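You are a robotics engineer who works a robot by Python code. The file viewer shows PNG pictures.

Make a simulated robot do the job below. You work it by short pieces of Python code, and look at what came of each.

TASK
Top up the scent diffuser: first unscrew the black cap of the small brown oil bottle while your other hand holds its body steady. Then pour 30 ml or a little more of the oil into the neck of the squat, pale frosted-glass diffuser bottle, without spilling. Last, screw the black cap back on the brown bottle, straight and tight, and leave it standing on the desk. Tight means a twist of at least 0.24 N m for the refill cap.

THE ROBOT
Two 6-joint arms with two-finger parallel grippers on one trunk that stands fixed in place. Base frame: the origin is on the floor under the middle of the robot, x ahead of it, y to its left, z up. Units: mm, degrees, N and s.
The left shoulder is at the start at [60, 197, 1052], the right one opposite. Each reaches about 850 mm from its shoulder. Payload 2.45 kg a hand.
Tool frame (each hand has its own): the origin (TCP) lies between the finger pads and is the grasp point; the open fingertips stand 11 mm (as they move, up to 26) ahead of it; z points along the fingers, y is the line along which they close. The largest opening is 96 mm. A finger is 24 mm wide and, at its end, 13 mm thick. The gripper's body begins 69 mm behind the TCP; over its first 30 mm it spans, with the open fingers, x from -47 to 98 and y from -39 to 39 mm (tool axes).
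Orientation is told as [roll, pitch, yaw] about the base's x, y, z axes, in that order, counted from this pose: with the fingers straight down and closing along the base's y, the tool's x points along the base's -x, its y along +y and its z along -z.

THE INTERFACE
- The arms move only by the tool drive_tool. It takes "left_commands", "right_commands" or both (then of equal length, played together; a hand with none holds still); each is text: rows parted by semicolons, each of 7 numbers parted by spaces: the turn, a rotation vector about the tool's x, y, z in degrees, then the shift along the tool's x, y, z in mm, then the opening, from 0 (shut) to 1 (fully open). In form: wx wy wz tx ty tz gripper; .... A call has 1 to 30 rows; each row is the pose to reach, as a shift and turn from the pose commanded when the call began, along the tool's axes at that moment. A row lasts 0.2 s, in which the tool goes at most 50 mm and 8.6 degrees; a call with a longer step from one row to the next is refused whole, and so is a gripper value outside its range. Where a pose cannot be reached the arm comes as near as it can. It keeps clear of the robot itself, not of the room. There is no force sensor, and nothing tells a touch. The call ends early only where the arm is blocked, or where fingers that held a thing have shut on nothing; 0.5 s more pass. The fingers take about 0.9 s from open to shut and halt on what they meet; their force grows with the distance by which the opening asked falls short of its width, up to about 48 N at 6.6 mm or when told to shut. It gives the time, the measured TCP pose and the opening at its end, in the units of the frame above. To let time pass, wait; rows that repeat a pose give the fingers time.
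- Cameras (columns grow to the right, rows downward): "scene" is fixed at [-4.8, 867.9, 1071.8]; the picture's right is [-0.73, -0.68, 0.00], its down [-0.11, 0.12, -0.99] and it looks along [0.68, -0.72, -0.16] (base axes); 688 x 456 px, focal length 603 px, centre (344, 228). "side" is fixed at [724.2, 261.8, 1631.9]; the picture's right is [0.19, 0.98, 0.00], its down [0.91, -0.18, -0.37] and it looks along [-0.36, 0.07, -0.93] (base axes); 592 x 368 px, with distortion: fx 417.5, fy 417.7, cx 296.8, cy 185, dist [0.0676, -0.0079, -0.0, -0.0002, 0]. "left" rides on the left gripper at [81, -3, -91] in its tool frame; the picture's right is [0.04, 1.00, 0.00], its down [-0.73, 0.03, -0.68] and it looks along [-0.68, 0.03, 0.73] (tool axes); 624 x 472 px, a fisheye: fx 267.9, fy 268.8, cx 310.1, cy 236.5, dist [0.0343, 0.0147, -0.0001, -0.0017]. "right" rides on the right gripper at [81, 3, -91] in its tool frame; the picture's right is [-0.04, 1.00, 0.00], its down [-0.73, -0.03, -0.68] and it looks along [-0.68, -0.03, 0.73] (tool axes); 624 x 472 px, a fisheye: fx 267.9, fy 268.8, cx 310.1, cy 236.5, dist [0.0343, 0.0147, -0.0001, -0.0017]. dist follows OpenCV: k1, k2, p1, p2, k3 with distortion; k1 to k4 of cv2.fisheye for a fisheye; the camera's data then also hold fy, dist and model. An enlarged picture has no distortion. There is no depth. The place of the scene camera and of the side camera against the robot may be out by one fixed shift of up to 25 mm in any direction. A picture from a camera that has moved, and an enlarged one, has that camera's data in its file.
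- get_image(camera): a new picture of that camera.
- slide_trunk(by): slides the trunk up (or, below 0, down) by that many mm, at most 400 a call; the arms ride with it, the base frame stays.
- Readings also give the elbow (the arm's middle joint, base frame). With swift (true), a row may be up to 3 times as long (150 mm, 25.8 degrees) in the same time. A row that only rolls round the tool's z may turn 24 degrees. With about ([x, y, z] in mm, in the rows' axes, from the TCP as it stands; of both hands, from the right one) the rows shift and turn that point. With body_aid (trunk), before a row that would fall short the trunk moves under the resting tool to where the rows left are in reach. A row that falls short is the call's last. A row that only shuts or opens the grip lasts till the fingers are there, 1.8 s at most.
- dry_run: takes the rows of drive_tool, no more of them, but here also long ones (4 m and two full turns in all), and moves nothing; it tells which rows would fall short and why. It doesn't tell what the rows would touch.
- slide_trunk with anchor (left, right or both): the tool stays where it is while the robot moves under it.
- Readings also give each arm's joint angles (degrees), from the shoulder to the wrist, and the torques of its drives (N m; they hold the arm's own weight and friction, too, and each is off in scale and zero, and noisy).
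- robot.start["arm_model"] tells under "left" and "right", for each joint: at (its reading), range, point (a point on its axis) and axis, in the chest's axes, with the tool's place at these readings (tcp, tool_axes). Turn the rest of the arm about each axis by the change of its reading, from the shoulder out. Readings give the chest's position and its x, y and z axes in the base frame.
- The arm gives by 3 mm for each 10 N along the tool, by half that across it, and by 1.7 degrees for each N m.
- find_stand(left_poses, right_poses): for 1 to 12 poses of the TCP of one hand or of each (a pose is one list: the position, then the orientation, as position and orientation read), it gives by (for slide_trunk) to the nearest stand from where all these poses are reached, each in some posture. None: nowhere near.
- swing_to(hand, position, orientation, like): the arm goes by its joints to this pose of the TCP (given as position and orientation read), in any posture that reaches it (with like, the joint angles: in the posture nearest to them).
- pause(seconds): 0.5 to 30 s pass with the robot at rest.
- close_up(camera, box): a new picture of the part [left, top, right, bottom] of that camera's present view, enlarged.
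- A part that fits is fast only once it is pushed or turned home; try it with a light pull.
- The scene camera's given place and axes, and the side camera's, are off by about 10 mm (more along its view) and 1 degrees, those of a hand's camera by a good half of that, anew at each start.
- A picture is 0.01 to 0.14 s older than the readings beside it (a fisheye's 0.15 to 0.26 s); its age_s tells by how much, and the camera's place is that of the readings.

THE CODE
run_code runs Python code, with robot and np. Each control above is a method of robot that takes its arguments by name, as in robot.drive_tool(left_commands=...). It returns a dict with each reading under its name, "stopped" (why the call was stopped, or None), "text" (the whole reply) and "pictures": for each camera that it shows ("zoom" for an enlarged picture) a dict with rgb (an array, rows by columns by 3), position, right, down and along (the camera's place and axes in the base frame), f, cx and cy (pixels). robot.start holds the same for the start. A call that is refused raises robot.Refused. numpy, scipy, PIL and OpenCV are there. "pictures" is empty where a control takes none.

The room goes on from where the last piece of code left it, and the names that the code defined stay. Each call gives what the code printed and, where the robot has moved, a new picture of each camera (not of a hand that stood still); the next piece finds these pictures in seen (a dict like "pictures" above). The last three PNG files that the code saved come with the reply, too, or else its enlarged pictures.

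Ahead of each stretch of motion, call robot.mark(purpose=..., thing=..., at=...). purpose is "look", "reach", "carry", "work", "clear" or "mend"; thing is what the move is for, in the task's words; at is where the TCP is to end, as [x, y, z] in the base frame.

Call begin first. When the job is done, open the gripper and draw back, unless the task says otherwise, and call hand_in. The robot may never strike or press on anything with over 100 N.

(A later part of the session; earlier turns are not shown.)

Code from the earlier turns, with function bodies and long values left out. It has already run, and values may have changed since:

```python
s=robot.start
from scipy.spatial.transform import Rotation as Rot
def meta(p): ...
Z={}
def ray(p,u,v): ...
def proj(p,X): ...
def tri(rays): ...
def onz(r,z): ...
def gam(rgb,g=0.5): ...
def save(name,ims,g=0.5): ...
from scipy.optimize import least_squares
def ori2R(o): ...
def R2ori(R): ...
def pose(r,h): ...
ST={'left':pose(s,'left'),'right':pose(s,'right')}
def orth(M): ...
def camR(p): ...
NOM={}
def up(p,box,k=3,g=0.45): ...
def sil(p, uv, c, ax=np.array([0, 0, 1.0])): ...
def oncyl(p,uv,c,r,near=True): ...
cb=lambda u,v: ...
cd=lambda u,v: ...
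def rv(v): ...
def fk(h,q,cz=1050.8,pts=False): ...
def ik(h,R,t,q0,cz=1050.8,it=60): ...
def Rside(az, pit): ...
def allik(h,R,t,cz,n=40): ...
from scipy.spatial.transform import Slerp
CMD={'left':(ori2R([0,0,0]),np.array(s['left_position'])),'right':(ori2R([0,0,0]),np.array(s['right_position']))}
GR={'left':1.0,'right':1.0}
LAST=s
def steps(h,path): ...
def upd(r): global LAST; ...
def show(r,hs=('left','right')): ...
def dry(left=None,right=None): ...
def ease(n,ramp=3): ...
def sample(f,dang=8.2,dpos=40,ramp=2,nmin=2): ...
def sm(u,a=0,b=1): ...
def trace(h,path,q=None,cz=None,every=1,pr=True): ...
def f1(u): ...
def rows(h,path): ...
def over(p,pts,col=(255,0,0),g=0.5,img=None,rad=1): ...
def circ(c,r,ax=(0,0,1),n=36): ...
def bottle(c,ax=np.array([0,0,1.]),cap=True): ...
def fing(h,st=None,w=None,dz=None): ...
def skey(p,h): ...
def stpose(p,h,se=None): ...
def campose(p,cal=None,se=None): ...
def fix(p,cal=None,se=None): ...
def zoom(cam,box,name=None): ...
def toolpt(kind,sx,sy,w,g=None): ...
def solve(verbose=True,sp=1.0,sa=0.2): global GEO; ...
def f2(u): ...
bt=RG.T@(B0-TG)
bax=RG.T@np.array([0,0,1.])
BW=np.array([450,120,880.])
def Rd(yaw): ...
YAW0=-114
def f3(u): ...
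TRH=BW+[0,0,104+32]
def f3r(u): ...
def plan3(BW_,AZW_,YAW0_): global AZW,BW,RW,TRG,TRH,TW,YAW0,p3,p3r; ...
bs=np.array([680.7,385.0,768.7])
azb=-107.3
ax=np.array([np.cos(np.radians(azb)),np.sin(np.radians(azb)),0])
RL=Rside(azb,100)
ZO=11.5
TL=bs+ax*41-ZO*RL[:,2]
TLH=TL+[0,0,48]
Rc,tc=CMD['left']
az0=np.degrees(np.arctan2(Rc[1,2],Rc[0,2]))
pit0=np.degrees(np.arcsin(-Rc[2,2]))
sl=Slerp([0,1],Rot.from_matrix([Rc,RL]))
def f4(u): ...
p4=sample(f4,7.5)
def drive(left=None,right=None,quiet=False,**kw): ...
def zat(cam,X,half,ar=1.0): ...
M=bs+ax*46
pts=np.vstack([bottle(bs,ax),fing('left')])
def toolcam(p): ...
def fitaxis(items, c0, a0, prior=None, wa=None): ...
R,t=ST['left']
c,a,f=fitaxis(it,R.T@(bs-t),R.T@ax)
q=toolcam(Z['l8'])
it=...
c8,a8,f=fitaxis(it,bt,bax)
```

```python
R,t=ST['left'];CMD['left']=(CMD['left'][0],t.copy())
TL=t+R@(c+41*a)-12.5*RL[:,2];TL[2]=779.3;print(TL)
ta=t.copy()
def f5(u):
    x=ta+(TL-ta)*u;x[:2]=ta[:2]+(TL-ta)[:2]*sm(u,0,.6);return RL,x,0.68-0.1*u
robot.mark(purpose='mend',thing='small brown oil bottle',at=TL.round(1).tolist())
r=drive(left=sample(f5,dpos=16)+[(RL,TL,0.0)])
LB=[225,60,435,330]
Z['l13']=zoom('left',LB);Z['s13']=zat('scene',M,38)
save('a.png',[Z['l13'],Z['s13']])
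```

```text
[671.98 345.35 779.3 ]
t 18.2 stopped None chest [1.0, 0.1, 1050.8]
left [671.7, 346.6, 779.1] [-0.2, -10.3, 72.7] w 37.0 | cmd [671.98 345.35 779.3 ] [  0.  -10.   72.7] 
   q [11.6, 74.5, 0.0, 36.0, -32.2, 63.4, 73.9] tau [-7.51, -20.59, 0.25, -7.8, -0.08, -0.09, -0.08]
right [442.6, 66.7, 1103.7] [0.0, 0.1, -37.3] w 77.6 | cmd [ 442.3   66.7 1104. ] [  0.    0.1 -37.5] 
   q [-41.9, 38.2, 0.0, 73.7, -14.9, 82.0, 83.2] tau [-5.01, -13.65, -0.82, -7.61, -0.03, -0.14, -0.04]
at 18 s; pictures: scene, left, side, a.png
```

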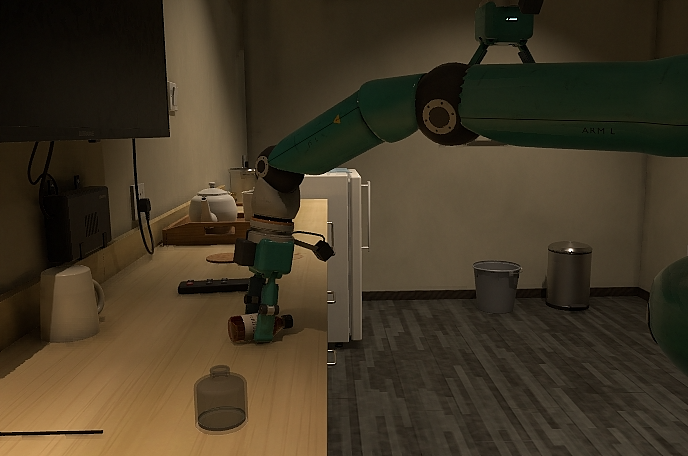

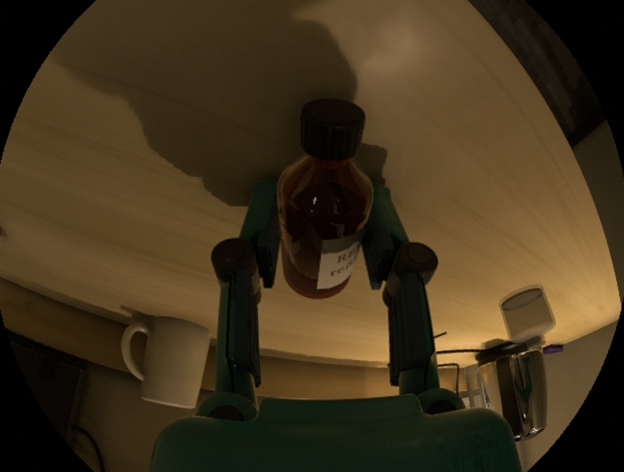

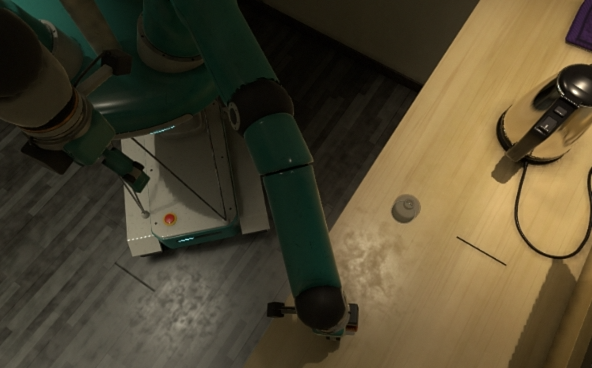

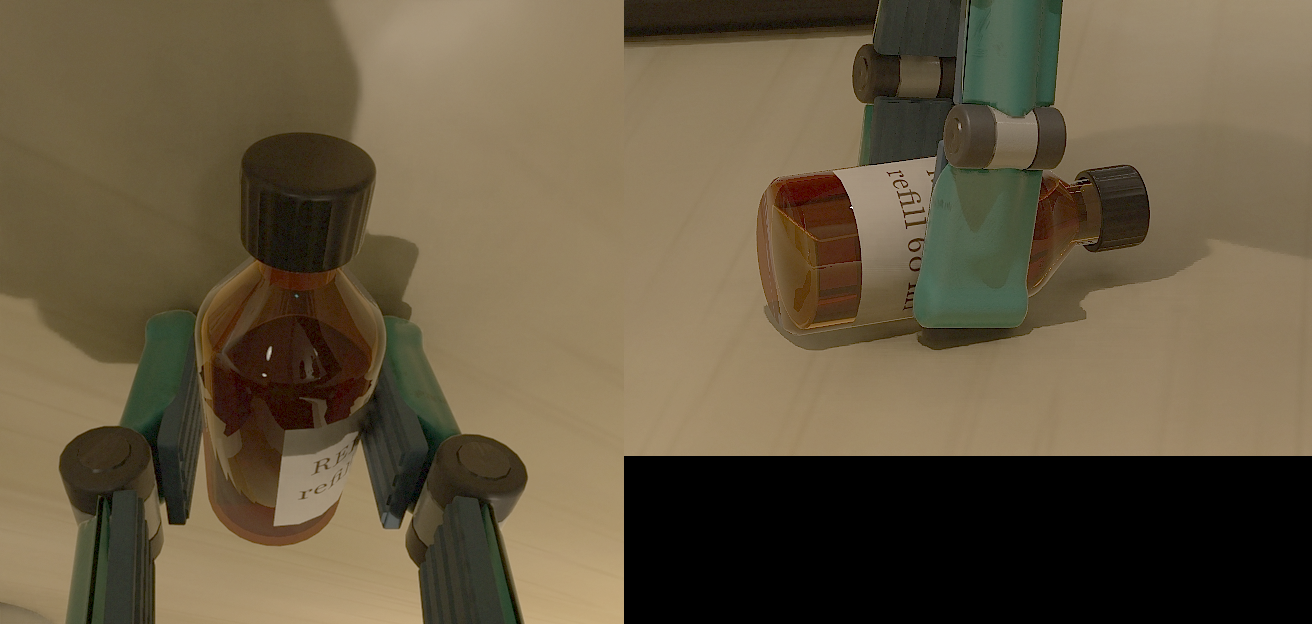

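```python
T1=TL+[-4,0,24]
robot.mark(purpose='mend',thing='small brown oil bottle',at=T1.round(1).tolist())
r=drive(left=[(RL,TL+(T1-TL)*u,0.0) for u in ease(5,2)])
Z['l14']=zoom('left',LB);Z['s14']=zat('scene',M+[0,0,12],38)
save('a.png',[Z['l14'],Z['s14']])
```

```text
t 19.5 stopped None chest [1.0, 0.1, 1050.8]
left [669.5, 344.2, 800.7] [-0.3, -10.3, 72.7] w 37.0 | cmd [667.98 345.35 803.3 ] [  0.  -10.   72.7] 
   q [10.8, 70.7, 0.0, 40.2, -32.3, 63.5, 74.7] tau [-7.94, -19.83, 0.02, -7.63, -0.14, 0.05, -0.09]
right [442.6, 66.7, 1103.7] [0.0, 0.1, -37.3] w 77.6 | cmd [ 442.3   66.7 1104. ] [  0.    0.1 -37.5] 
   q [-41.9, 38.2, 0.0, 73.7, -14.9, 82.0, 83.2] tau [-4.69, -13.66, -0.8, -7.47, -0.05, -0.17, 0.0]
at 20 s; pictures: scene, left, side, a.png
```

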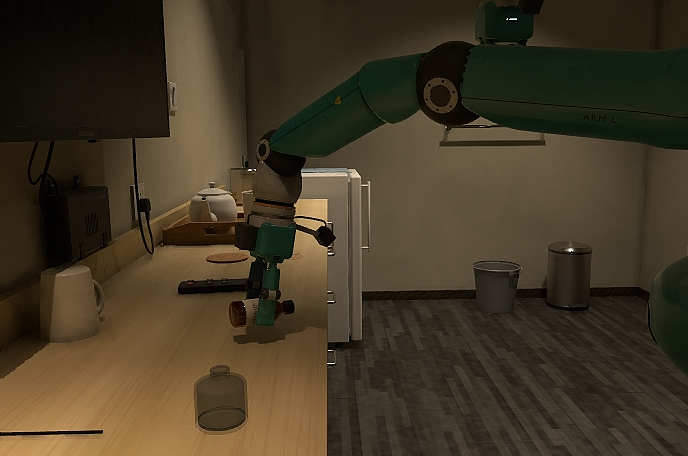

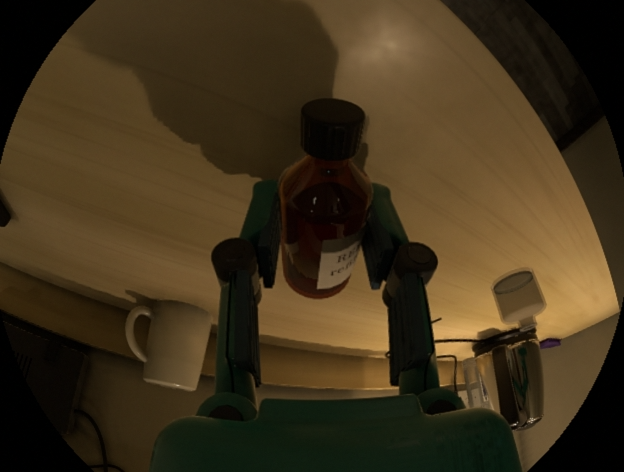

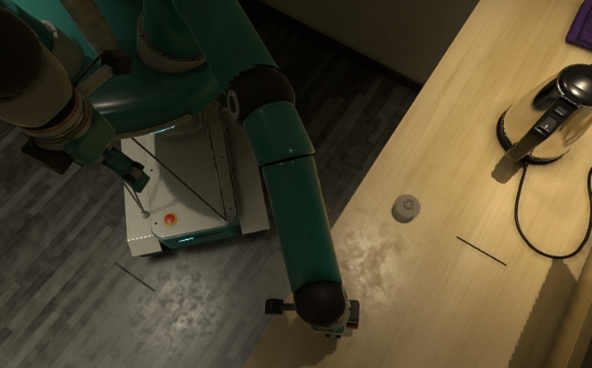

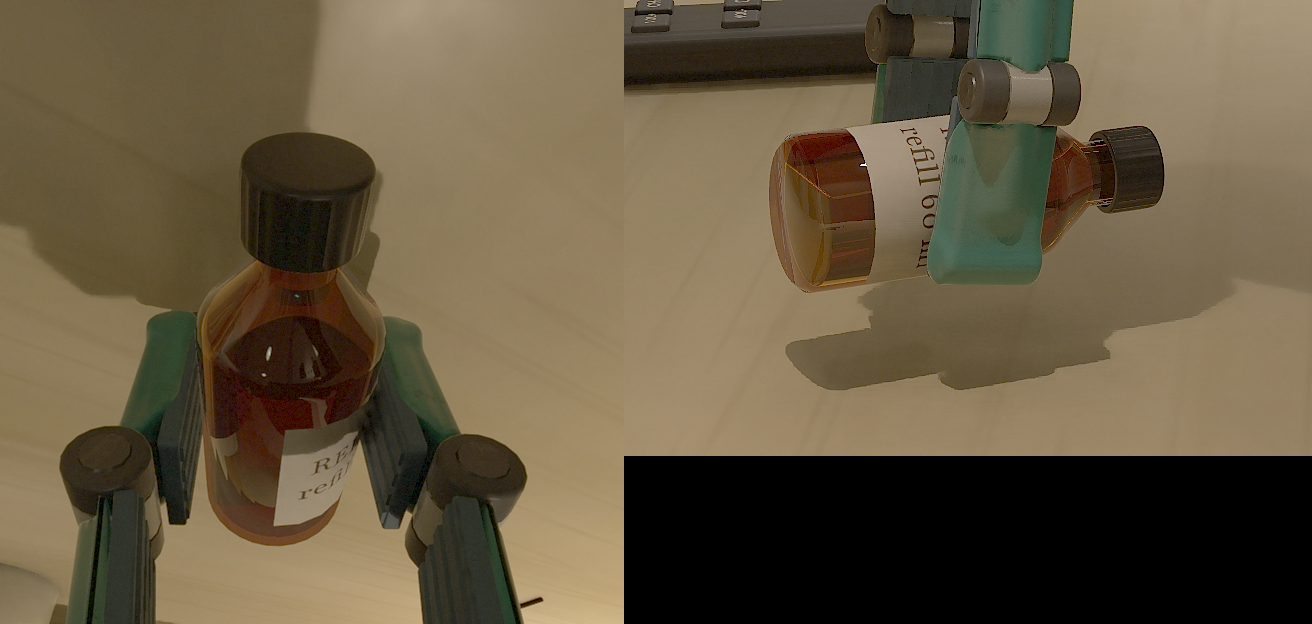

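```python
q=toolcam(Z['l14'])
it=[(q,'s',10.4,0,uv) for uv in[(240,170),(242,240),(376,175),(362,245)]]+[(q,'s',18.85,0,uv) for uv in[(195.5,335),(207,495),(385.5,335),(343,505)]]+[(q,'c',9.8,92.2,(308,132)),(q,'c',10.4,79.6,(300,272)),(q,'c',18.3,0.4,(276,546))]
cB,aB,f=fitaxis(it,bt,bax,wa=1.0);print(cB,aB,f,'cap top',cB+92.4*aB)
bt=cB.copy();bax=aB.copy()
Rc,tc=CMD['left'];RU=Rside(-58,10);TU=np.array([600,325,895.])
sl=Slerp([0,1],Rot.from_matrix([Rc,RU]))
def f6(u):
    t=tc+(TU-tc)*(1-(1-u)**2);t[2]=tc[2]+(TU[2]-tc[2])*u
    return sl(u).as_matrix(),t,0.0
p6=sample(f6,7.5);print(steps('left',p6));trace('left',p6)
print(dry(left=p6))
```

```text
[-40.     0.32  18.39] [ 0.99 -0.   -0.16] [-0.26 -0.62 -0.22 -0.14 -0.05  0.6  -0.92  0.94 -0.17 -0.22  0.06  0.42 -0.45] cap top [51.16  0.11  3.31]
(np.float64(7.14), np.float64(11.2), 16)
0 [665. 344. 805.] [ 12.  69.   0.  42. -30.  63.  74.] e0.0 wr [ 653.  316. 1025.] el [ 379.  287. 1109.]
1 [659. 343. 810.] [ 13.  67.   0.  45. -25.  61.  73.] e0.0 wr [ 645.  330. 1031.] el [ 374.  298. 1121.]
2 [650. 340. 816.] [ 15.  64.   0.  49. -18.  60.  71.] e0.0 wr [ 633.  352. 1037.] el [ 366.  313. 1134.]
3 [642. 338. 823.] [ 17.  61.   0.  52. -10.  58.  68.] e0.0 wr [ 621.  374. 1041.] el [ 357.  327. 1144.]
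4 [635. 335. 830.] [19. 59.  0. 55. -2. 58. 65.] e0.0 wr [ 608.  395. 1041.] el [ 348.  340. 1152.]
5 [628. 333. 836.] [21. 57.  0. 58.  6. 58. 62.] e0.0 wr [ 595.  415. 1039.] el [ 340.  352. 1157.]
6 [622. 332. 843.] [24. 56.  0. 60. 14. 58. 59.] e0.0 wr [ 582.  435. 1035.] el [ 333.  364. 1159.]
7 [617. 330. 849.] [26. 55.  0. 62. 21. 59. 55.] e0.0 wr [ 568.  452. 1028.] el [ 325.  374. 1160.]
8 [612. 329. 856.] [28. 55.  0. 64. 29. 61. 52.] e0.0 wr [ 555.  468. 1019.] el [ 319.  384. 1159.]
9 [609. 328. 862.] [30. 54.  0. 65. 36. 62. 50.] e0.0 wr [ 542.  481. 1008.] el [ 313.  393. 1157.]
10 [606. 327. 869.] [32. 55.  0. 67. 43. 65. 47.] e0.0 wr [529. 492. 995.] el [ 308.  401. 1154.]
11 [603. 326. 875.] [34. 55.  0. 69. 49. 67. 45.] e0.0 wr [517. 501. 981.] el [ 303.  409. 1150.]
12 [601. 325. 882.] [36. 55.  0. 70. 56. 69. 43.] e0.0 wr [505. 507. 966.] el [ 300.  415. 1145.]
13 [600. 325. 888.] [37. 56.  0. 72. 62. 72. 42.] e0.0 wr [494. 510. 950.] el [ 297.  420. 1139.]
14 [600. 325. 893.] [38. 57.  0. 73. 66. 74. 41.] e0.0 wr [488. 510. 939.] el [ 296.  423. 1135.]
15 [600. 325. 895.] [38. 57.  0. 73. 68. 75. 40.] e0.0 wr [484. 510. 933.] el [ 295.  424. 1132.]
every row is in reach
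at 20 s; pictures: scene, side
```

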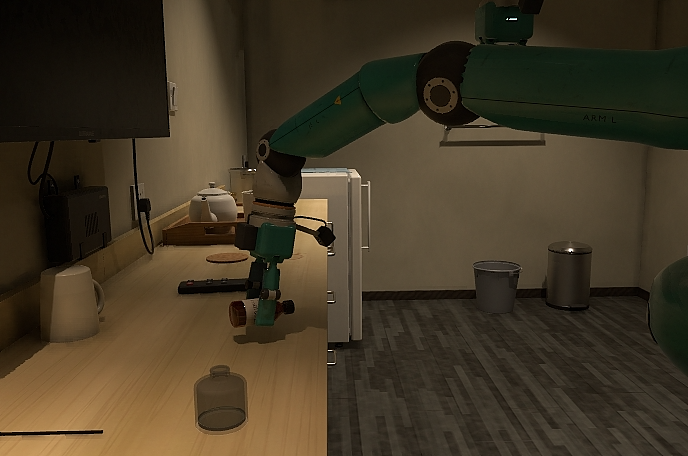

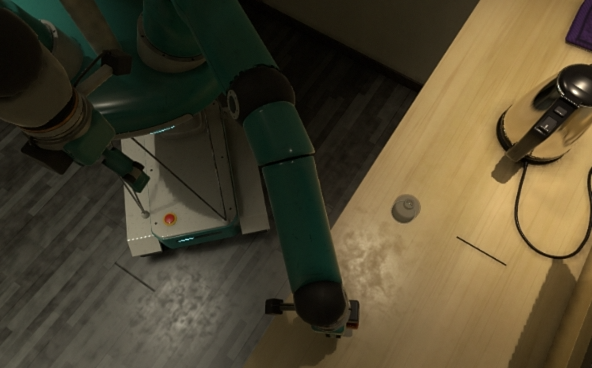

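```python
robot.mark(purpose='mend',thing='small brown oil bottle',at=TU.round(1).tolist())
r=drive(left=p6)
R,t=ST['left'];Bn=t+R@bt;An=R@bax
Z['l15']=zoom('left',LB);Z['t15']=zat('side',Bn+60*An,32);Z['r15']=zat('right',Bn+50*An,45)
pts=np.vstack([bottle(Bn,An),fing('left')])
save('a.png',[over(Z[k],pts,g=.45) for k in('l15','t15','r15')],1)
```

```text
t 23.1 stopped None chest [0.8, 0.0, 1050.8]
left [599.4, 326.9, 893.7] [-1.4, 80.0, 120.9] w 37.0 | cmd [600. 325. 895.] [  0.  80. 122.] 
   q [38.3, 56.4, 0.0, 74.1, 67.9, 74.6, 39.8] tau [-5.58, -18.98, 0.16, -5.39, 0.92, 1.33, 0.04]
right [442.5, 66.6, 1103.7] [0.0, 0.1, -37.3] w 77.6 | cmd [ 442.3   66.7 1104. ] [  0.    0.1 -37.5] 
   q [-41.9, 38.2, 0.0, 73.7, -14.9, 82.0, 83.2] tau [-4.87, -13.64, -0.59, -7.42, -0.04, -0.22, -0.02]
at 23 s; pictures: scene, left, side, a.png
```

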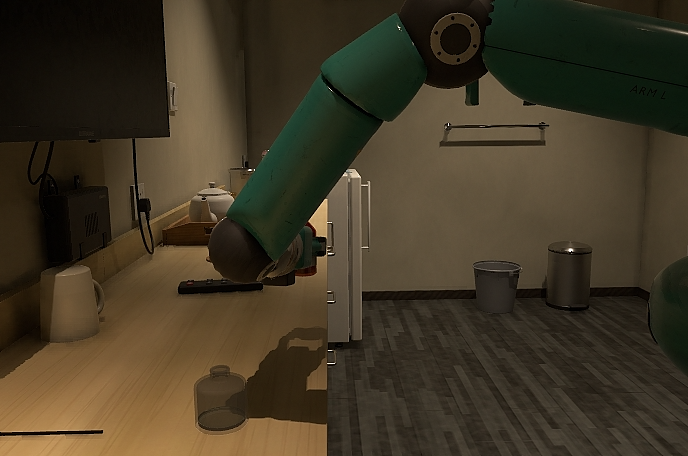

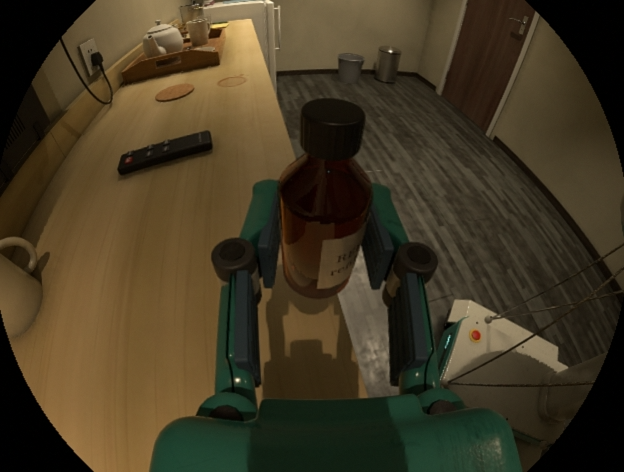

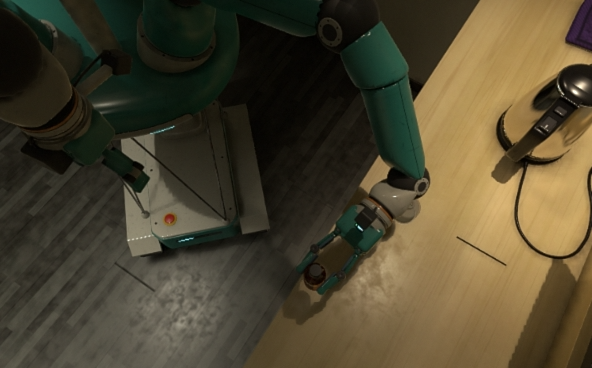

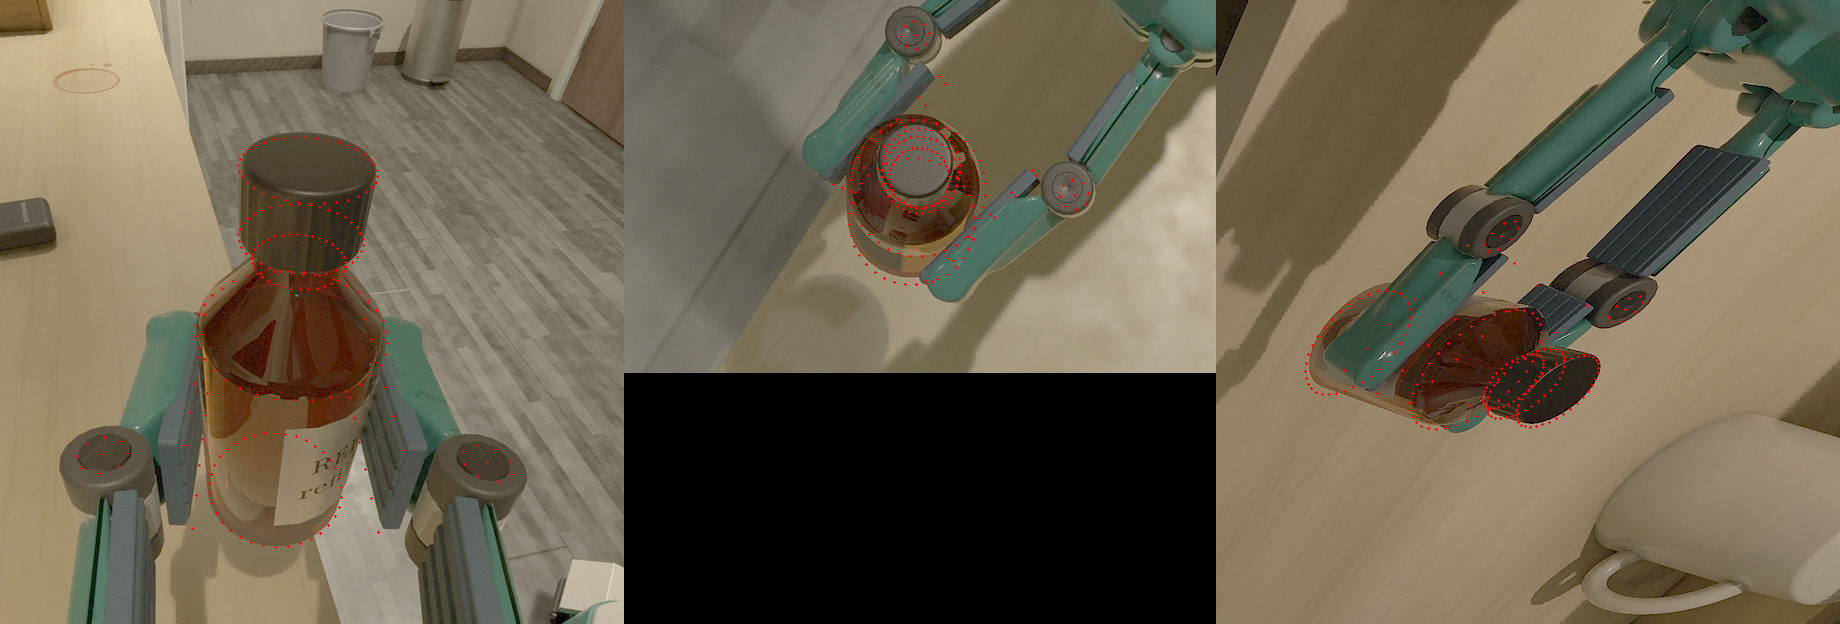

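```python
captop=bt+92.4*bax;bax=np.array([np.cos(np.radians(9.8)),0,-np.sin(np.radians(9.8))]);captop[1]=0.1;bt=captop-92.4*bax
PG=9.8;RW=Rside(-85,PG);TW=BW-RW@bt
def line(h,R1,t1,g1=None,fz=None,fxy=None):
    Rc,tc=CMD[h];Rc=Rc.copy();tc=tc.copy();g0=GR[h];g1=g0 if g1 is None else g1;sl=Slerp([0,1],Rot.from_matrix([Rc,R1]));t1=np.array(t1,float)
    def f(u):
        u=float(np.clip(u,0,1));t=tc+(t1-tc)*(fxy(u) if fxy else u);t[2]=tc[2]+(t1[2]-tc[2])*(fz(u) if fz else u)
        return sl(u).as_matrix(),t,g0+(g1-g0)*u
    return f
GR['right']=0.8
fl=line('left',RW,TW,0.0,fz=lambda u:1-(1-u)**2);fr=line('right',Rd(YAW0),TRH,0.46,fz=lambda u:sm(u,0.15,1))
U=ease(15,3);pl=[fl(u) for u in U];pr=[fr(u) for u in U];print(steps('left',pl),steps('right',pr))
d=dry(pl,pr);print(d)
if d.startswith('every'):
    robot.mark(purpose='carry',thing='small brown oil bottle',at=TW.round(1).tolist())
    r=drive(pl,pr)
    C=BW+[0,0,92]
    Z['s16']=zat('scene',C+[0,0,10],55);Z['l16']=zat('left',C+[0,0,8],100);Z['r16']=zat('right',C+[0,0,15],100)
    pts=np.vstack([bottle(BW),fing('left'),fing('right')])
    save('a.png',[over(Z['l16'],pts,g=.4),over(Z['r16'],pts,g=.4),over(Z['s16'],pts,g=.4,rad=0)],1)
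```

```text
(np.float64(2.25), np.float64(25.0), 15) (np.float64(6.96), np.float64(12.0), 15)
every row is in reach
t 27.1 stopped None chest [0.8, 0.1, 1050.8]
left [468.4, 61.7, 931.1] [-1.7, 80.4, 93.6] w 37.0 | cmd [469.06  61.93 932.55] [-0.  80.2 95. ] 
   q [15.1, 46.3, 0.0, 112.6, 70.4, 65.7, 20.5] tau [-5.28, -14.53, 0.18, -3.62, 0.57, 1.72, -0.03]
right [470.1, 49.9, 1023.7] [0.2, -0.1, -120.7] w 44.5 | cmd [ 470.   50. 1024.] [   0.    0. -121.] 
   q [-36.3, 41.7, 0.0, 81.8, -17.4, 69.7, 165.0] tau [-5.75, -14.64, -0.61, -7.27, 0.0, -0.16, 0.01]
at 27 s; pictures: scene, right, left, side, a.png
```

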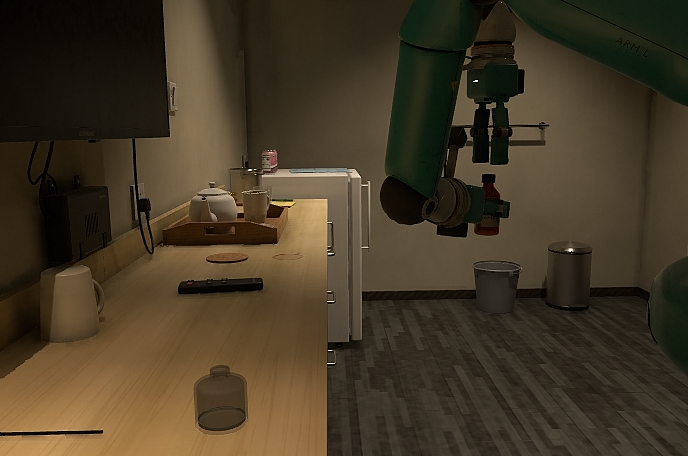

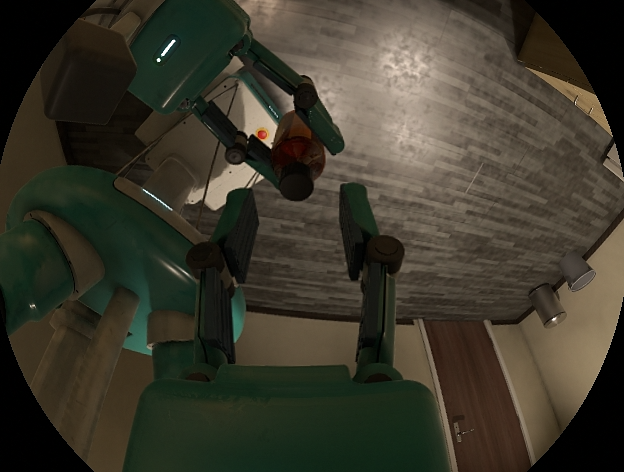

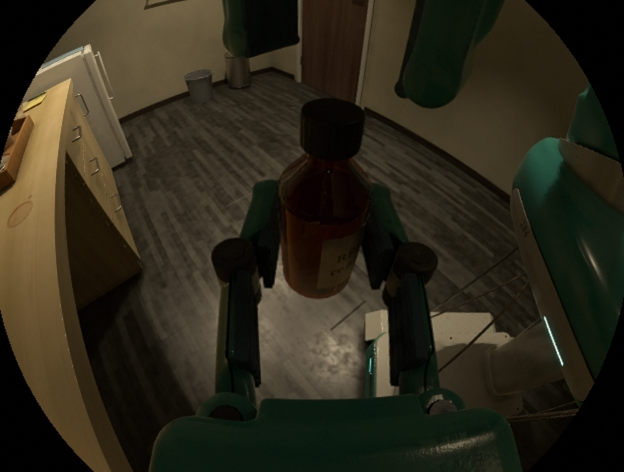

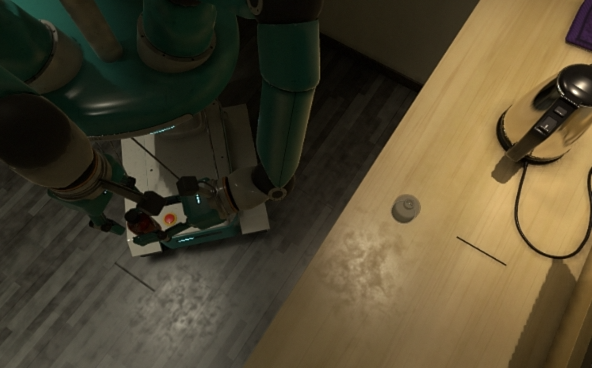

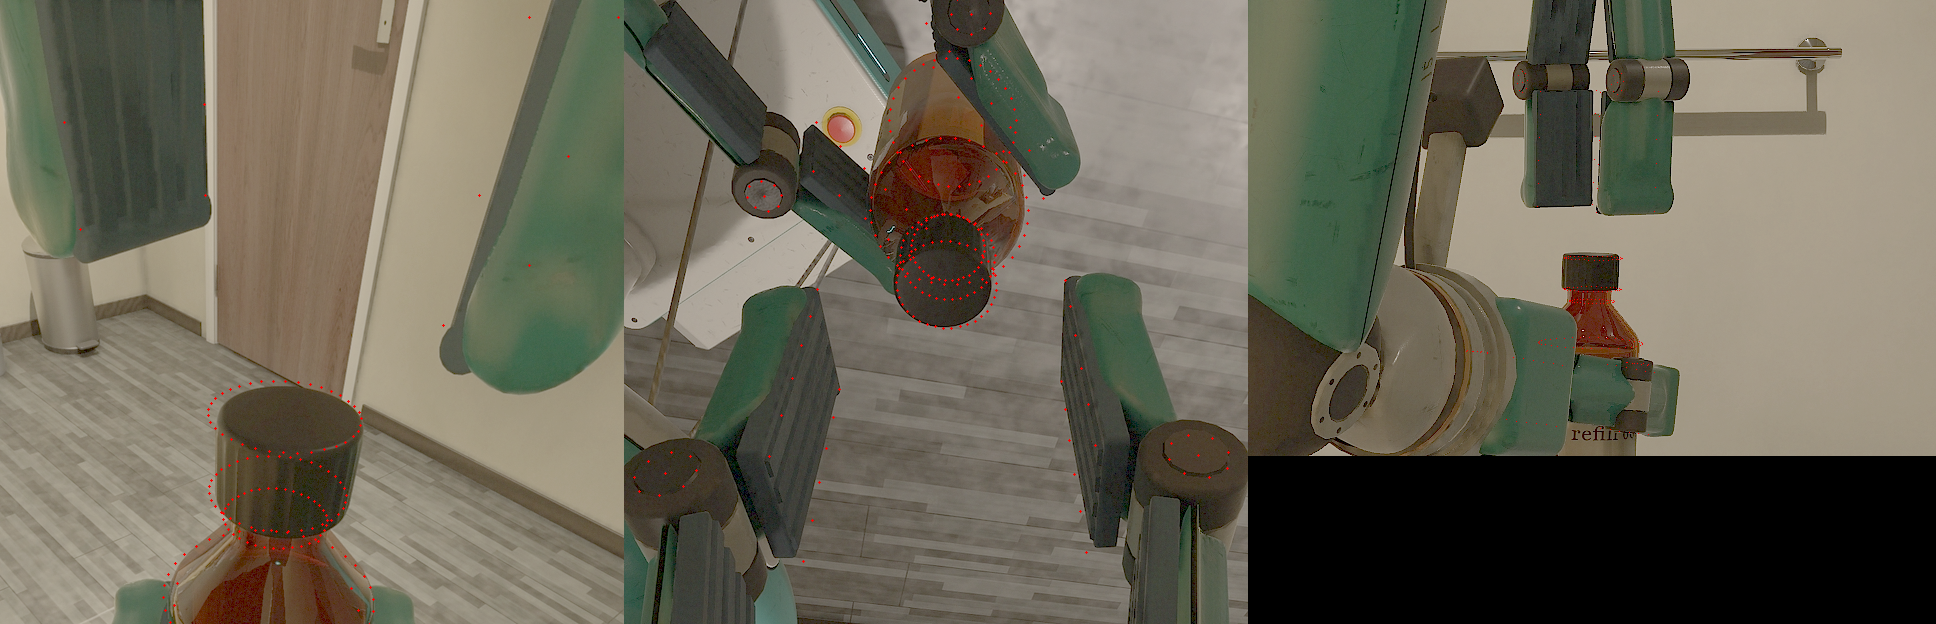

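```python
Z['r17']=zat('right',C,30);Z['s17']=zat('scene',C+[0,0,25],42);Z['t17']=zat('side',C+[0,0,25],36)
pts=np.vstack([bottle(BW),fing('left'),fing('right')])
save('a.png',[over(Z['r17'],pts,g=.35),over(Z['s17'],pts,g=.4,rad=0),over(Z['t17'],pts,g=.4,rad=0)],1)
```

```text
at 27 s; pictures: a.png
```

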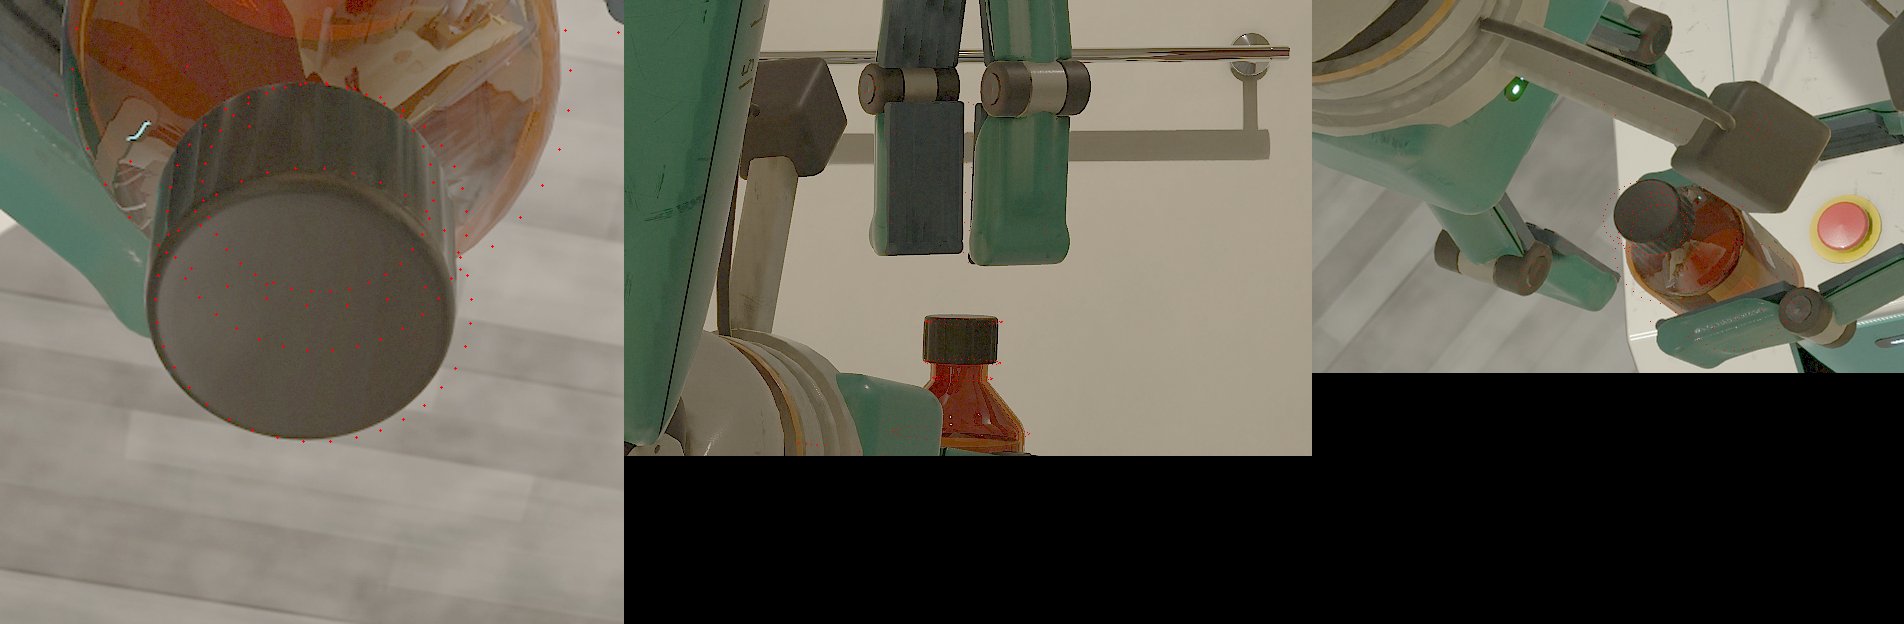

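```python
R,t=ST['right'];w=44.5;qs=fix(Z['s17'])
ob=[(('disc',1,1),(248,91)),(('disc',1,-1),(371,88)),(('tip',1,1),(264,254)),(('tip',-1,1),(340,252))]
dd=np.array([np.array(uv)-proj(qs,t+R@toolpt(*k,w))[0] for k,uv in ob]);print(dd)
X,e=tri([ray(fix(Z['r17']),300,312),ray(qs,*(np.array([337,317.5])-dd.mean(0)))]);print(X,e,R.T@(X-t))
qt=fix(Z['t17']);d2=np.array([1536-1312,270])-proj(qt,t+R@toolpt('disc',1,1,w))[0];d3=np.array([1657-1312,38])-proj(qt,t+R@toolpt('disc',1,-1,w))[0];print(d2,d3)
X,e=tri([ray(fix(Z['r17']),300,312),ray(qs,*(np.array([337,317.5])-dd.mean(0))),ray(qt,*(np.array([1646-1312,210])-(d2+d3)/2))]);print(X,e,R.T@(X-t))
Rl,tl=ST['left'];print(tl+Rl@captop,Rl@bax,R[:,2])
print('left cam housing top',sil(Z['s17'],(175,57),tl+Rl@[95,-8,-90]),(tl+Rl@[95,-8,-90]))
```

```text
[[ 1.89  1.12]
 [ 2.01 -2.9 ]
 [-1.04  1.44]
 [ 0.57  1.25]]
[470.03  51.32 982.34] [0.4, 0.4] [ 1.26 -0.93 41.36]
[ 5.95 -2.56] [ 4.3  -4.37]
[470.28  51.13 982.23] [0.6, 0.2, 0.4] [ 1.22 -0.62 41.47]
[469.14  49.93 980.99] [-0.01  0.    1.  ] [ 0. -0. -1.]
left cam housing top (np.float64(-1.98), np.float64(14.67)) [ 469.13  134.98 1039.81]
at 27 s; pictures: none, as the robot has not moved
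```

```python
Rc,tc=CMD['right'];TRG=tc+Rc@np.array([1.2,-0.7,29.4])
robot.mark(purpose='reach',thing='black cap',at=TRG.round(1).tolist())
fr=line('right',Rc,TRG,0.38,fxy=lambda u:sm(u,0,.5))
r=drive(right=[fr(u) for u in ease(4,2)]+[(Rc,TRG,0.0)])
def capviews(tag):
    Z['l'+tag]=zoom('left',[230,30,440,300]);Z['s'+tag]=zat('scene',C+[0,0,0],42);Z['r'+tag]=zoom('right',[230,130,370,270])
    save('a.png',[Z['l'+tag],Z['s'+tag],Z['r'+tag]],0.4)
capviews('18')
```

```text
t 29.2 stopped None chest [0.9, 0.1, 1050.8]
left [468.9, 61.4, 931.0] [-0.7, 80.3, 94.6] w 37.0 | cmd [469.06  61.93 932.55] [-0.  80.2 95. ] 
   q [15.0, 46.3, 0.0, 112.6, 70.5, 65.5, 20.6] tau [-5.08, -14.53, 0.14, -2.97, 0.07, 2.11, -0.08]
right [469.3, 49.8, 994.1] [0.0, 0.2, -120.7] w 20.8 | cmd [470.02  51.39 994.6 ] [   0.    0. -121.] 
   q [-35.2, 43.1, 0.0, 85.1, -18.0, 64.6, 165.7] tau [-4.58, -14.42, -0.82, -7.69, -0.55, -0.47, -0.05]
at 29 s; pictures: scene, right, side, a.png
```

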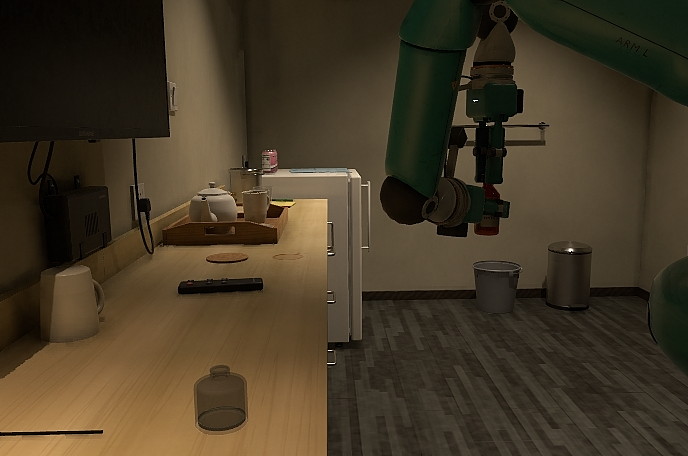

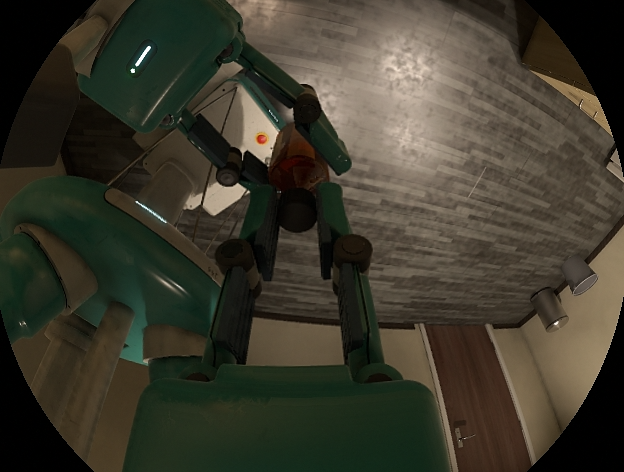

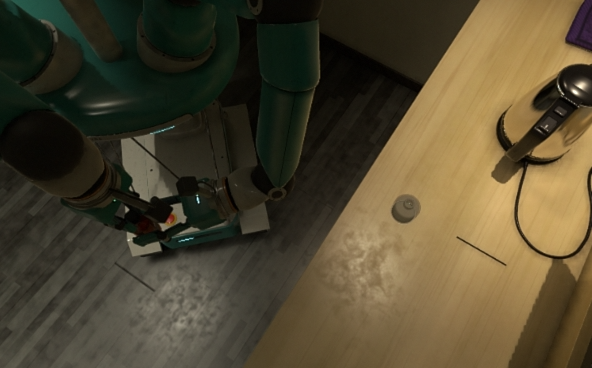

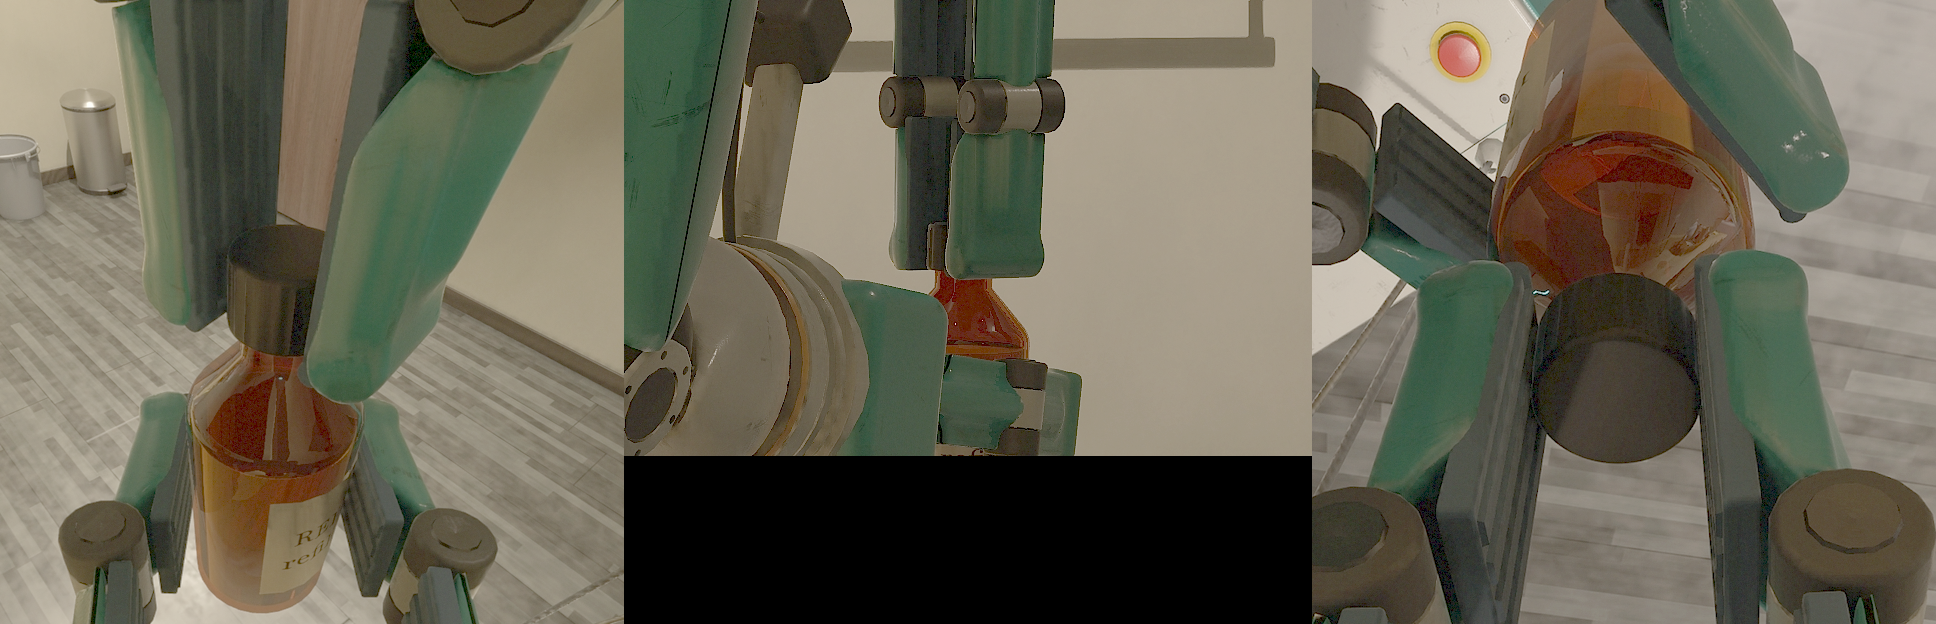

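```python
TAU0={'left':np.array([-5.28,-14.53,0.18,-3.62,0.57,1.72,-0.03]),'right':np.array([-5.3,-14.6,-0.61,-7.27,0.0,-0.16,0.0])}
def wrench(r=None,pt=None):
    r=r or LAST;pt=C-[0,0,6] if pt is None else pt;A=[];b=[]
    for h,sg in(('right',1),('left',-1)):
        _,_,PP,AX=fk(h,r[h+'_joint angles'],r['chest position'][2],True);d=np.array(r[h+'_joint torques'])-TAU0[h]
        for i,sd in[(0,.7),(1,.7),(3,.3),(4,.06),(5,.06),(6,.04)]:
            A.append(sg*np.r_[np.cross(AX[i],pt-PP[i])/1000,AX[i][2]]/sd);b.append(d[i]/sd)
    return np.linalg.lstsq(np.array(A),np.array(b),rcond=None)[0]  # force, Mz that the right hand puts on the bottle
print(wrench())
YAW=YAW0;PITCH=2.5
def twist(angs,dz=0,dxy=(0,0),g=0.0,quiet=False):
    global YAW
    t0=CMD['right'][1].copy();tot=angs[-1]
    p=[(Rd(YAW+a),t0+np.array([dxy[0],dxy[1],dz])*a/tot,g) for a in angs]
    r=drive(right=p,quiet=quiet);YAW=YAW+tot if not r['stopped'] else YAW+((r['right_orientation'][2]-YAW-tot/2+180)%360-180+tot/2)
    print('YAW',YAW,'wrench',wrench(),'tau7',r['right_joint torques'][6]);return r
robot.mark(purpose='work',thing='black cap',at=(TRG+[0,0,2]).round(1).tolist())
r=twist([4,10,18,26,34,42,50,58],dz=0.4)
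capviews('19')
```

```text
[ 2.52 -0.82 -0.8   0.05]
t 31.2 stopped None chest [0.9, 0.1, 1050.8]
left [467.9, 62.1, 931.4] [0.5, 80.5, 95.4] w 37.0 | cmd [469.06  61.93 932.55] [-0.  80.2 95. ] 
   q [15.1, 46.4, 0.0, 112.4, 69.9, 65.9, 21.2] tau [-5.61, -14.62, -0.09, -3.27, 0.49, 1.27, -0.14]
right [468.2, 51.2, 995.7] [0.2, 0.1, -63.0] w 20.8 | cmd [470.02  51.39 995.  ] [  0.   0. -63.] 
   q [-35.5, 43.1, 0.0, 85.1, -18.1, 64.8, 108.0] tau [-6.52, -15.58, -0.65, -6.89, 0.21, -0.16, -0.08]
YAW -63 wrench [-0.76  0.8   1.81  0.1 ] tau7 -0.08
at 31 s; pictures: scene, right, side, a.png
```

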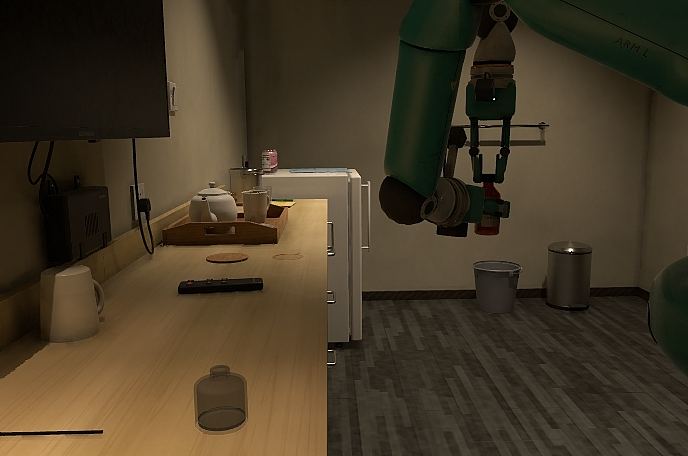

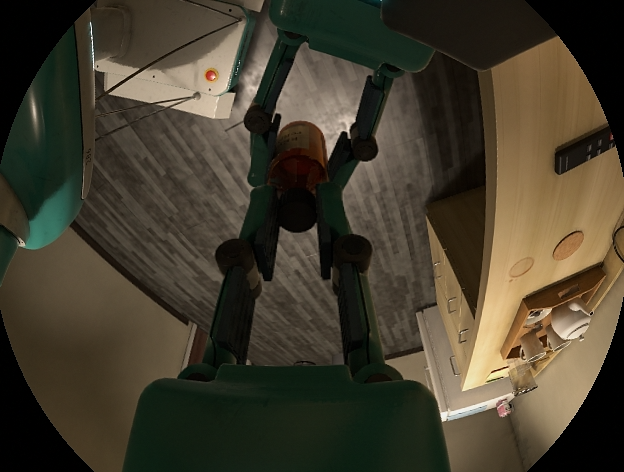

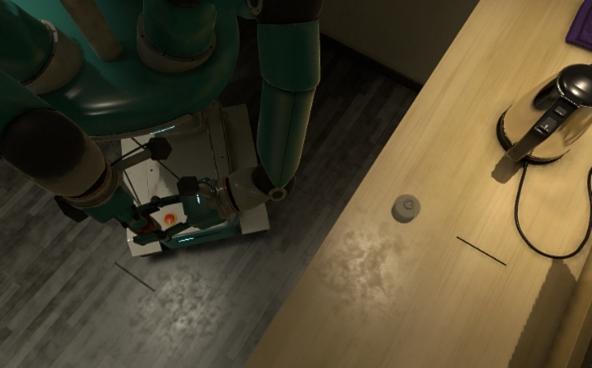

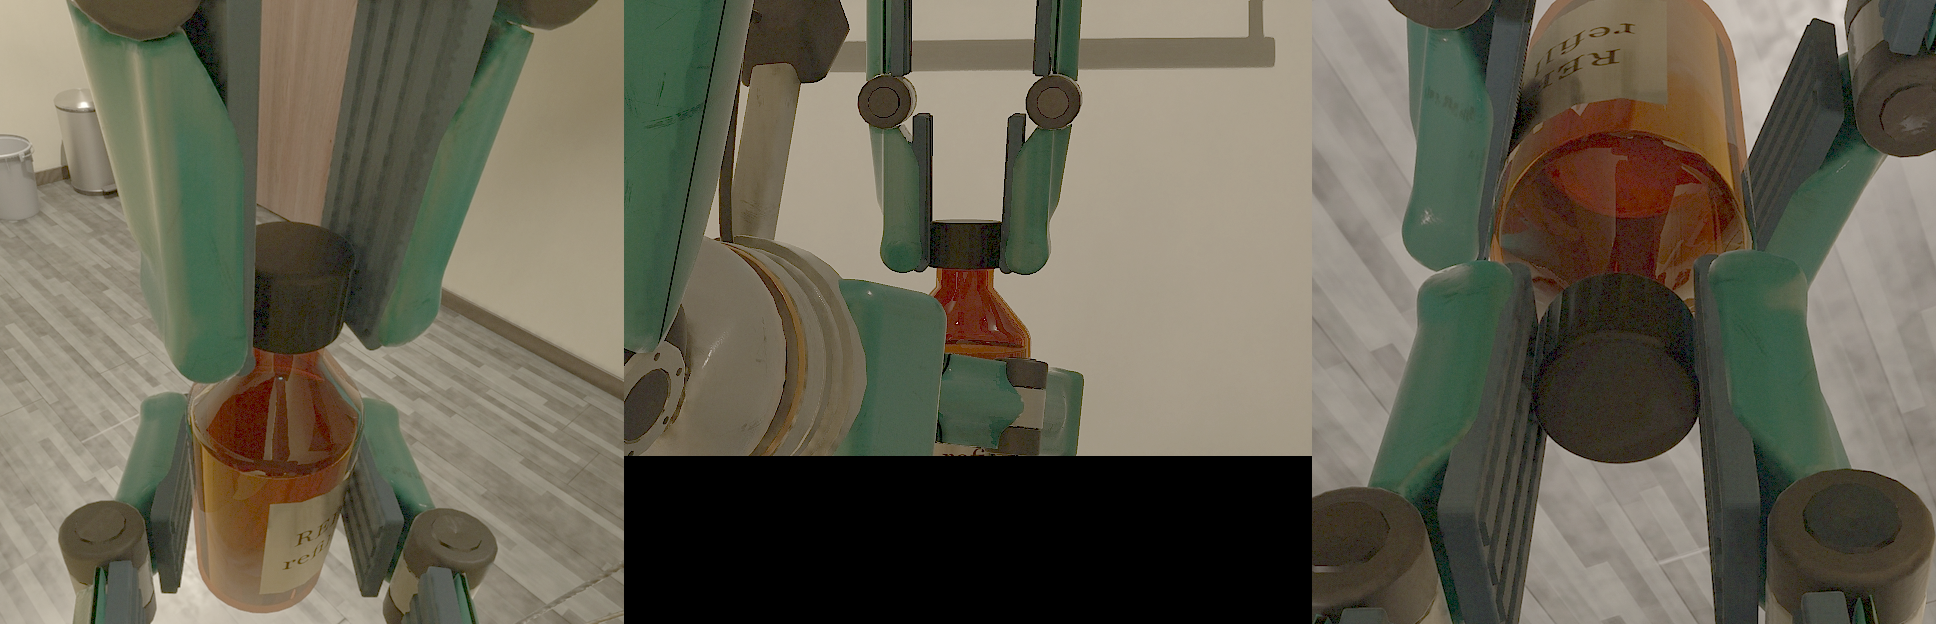

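```python
r=twist(list(274*ease(15,2)),dz=2.1,dxy=(0,-0.3))
capviews('20')
```

```text
t 34.6 stopped None chest [0.9, 0.1, 1050.8]
left [468.8, 61.9, 931.1] [-0.5, 80.3, 94.5] w 37.0 | cmd [469.06  61.93 932.55] [-0.  80.2 95. ] 
   q [15.1, 46.4, 0.0, 112.3, 70.0, 65.9, 21.0] tau [-5.92, -14.25, -0.1, -2.78, 0.34, 1.61, -0.11]
right [470.3, 51.8, 997.3] [-0.2, -0.2, -148.9] w 20.8 | cmd [470.02  51.09 997.1 ] [   0.    0. -149.] 
   q [-35.4, 43.2, 0.0, 84.4, -17.8, 65.6, -166.4] tau [-6.13, -15.71, -0.66, -7.25, -0.09, -0.37, 0.02]
YAW 211.0 wrench [ 0.89  0.35  0.77 -0.01] tau7 0.02
at 35 s; pictures: scene, right, side, a.png
```

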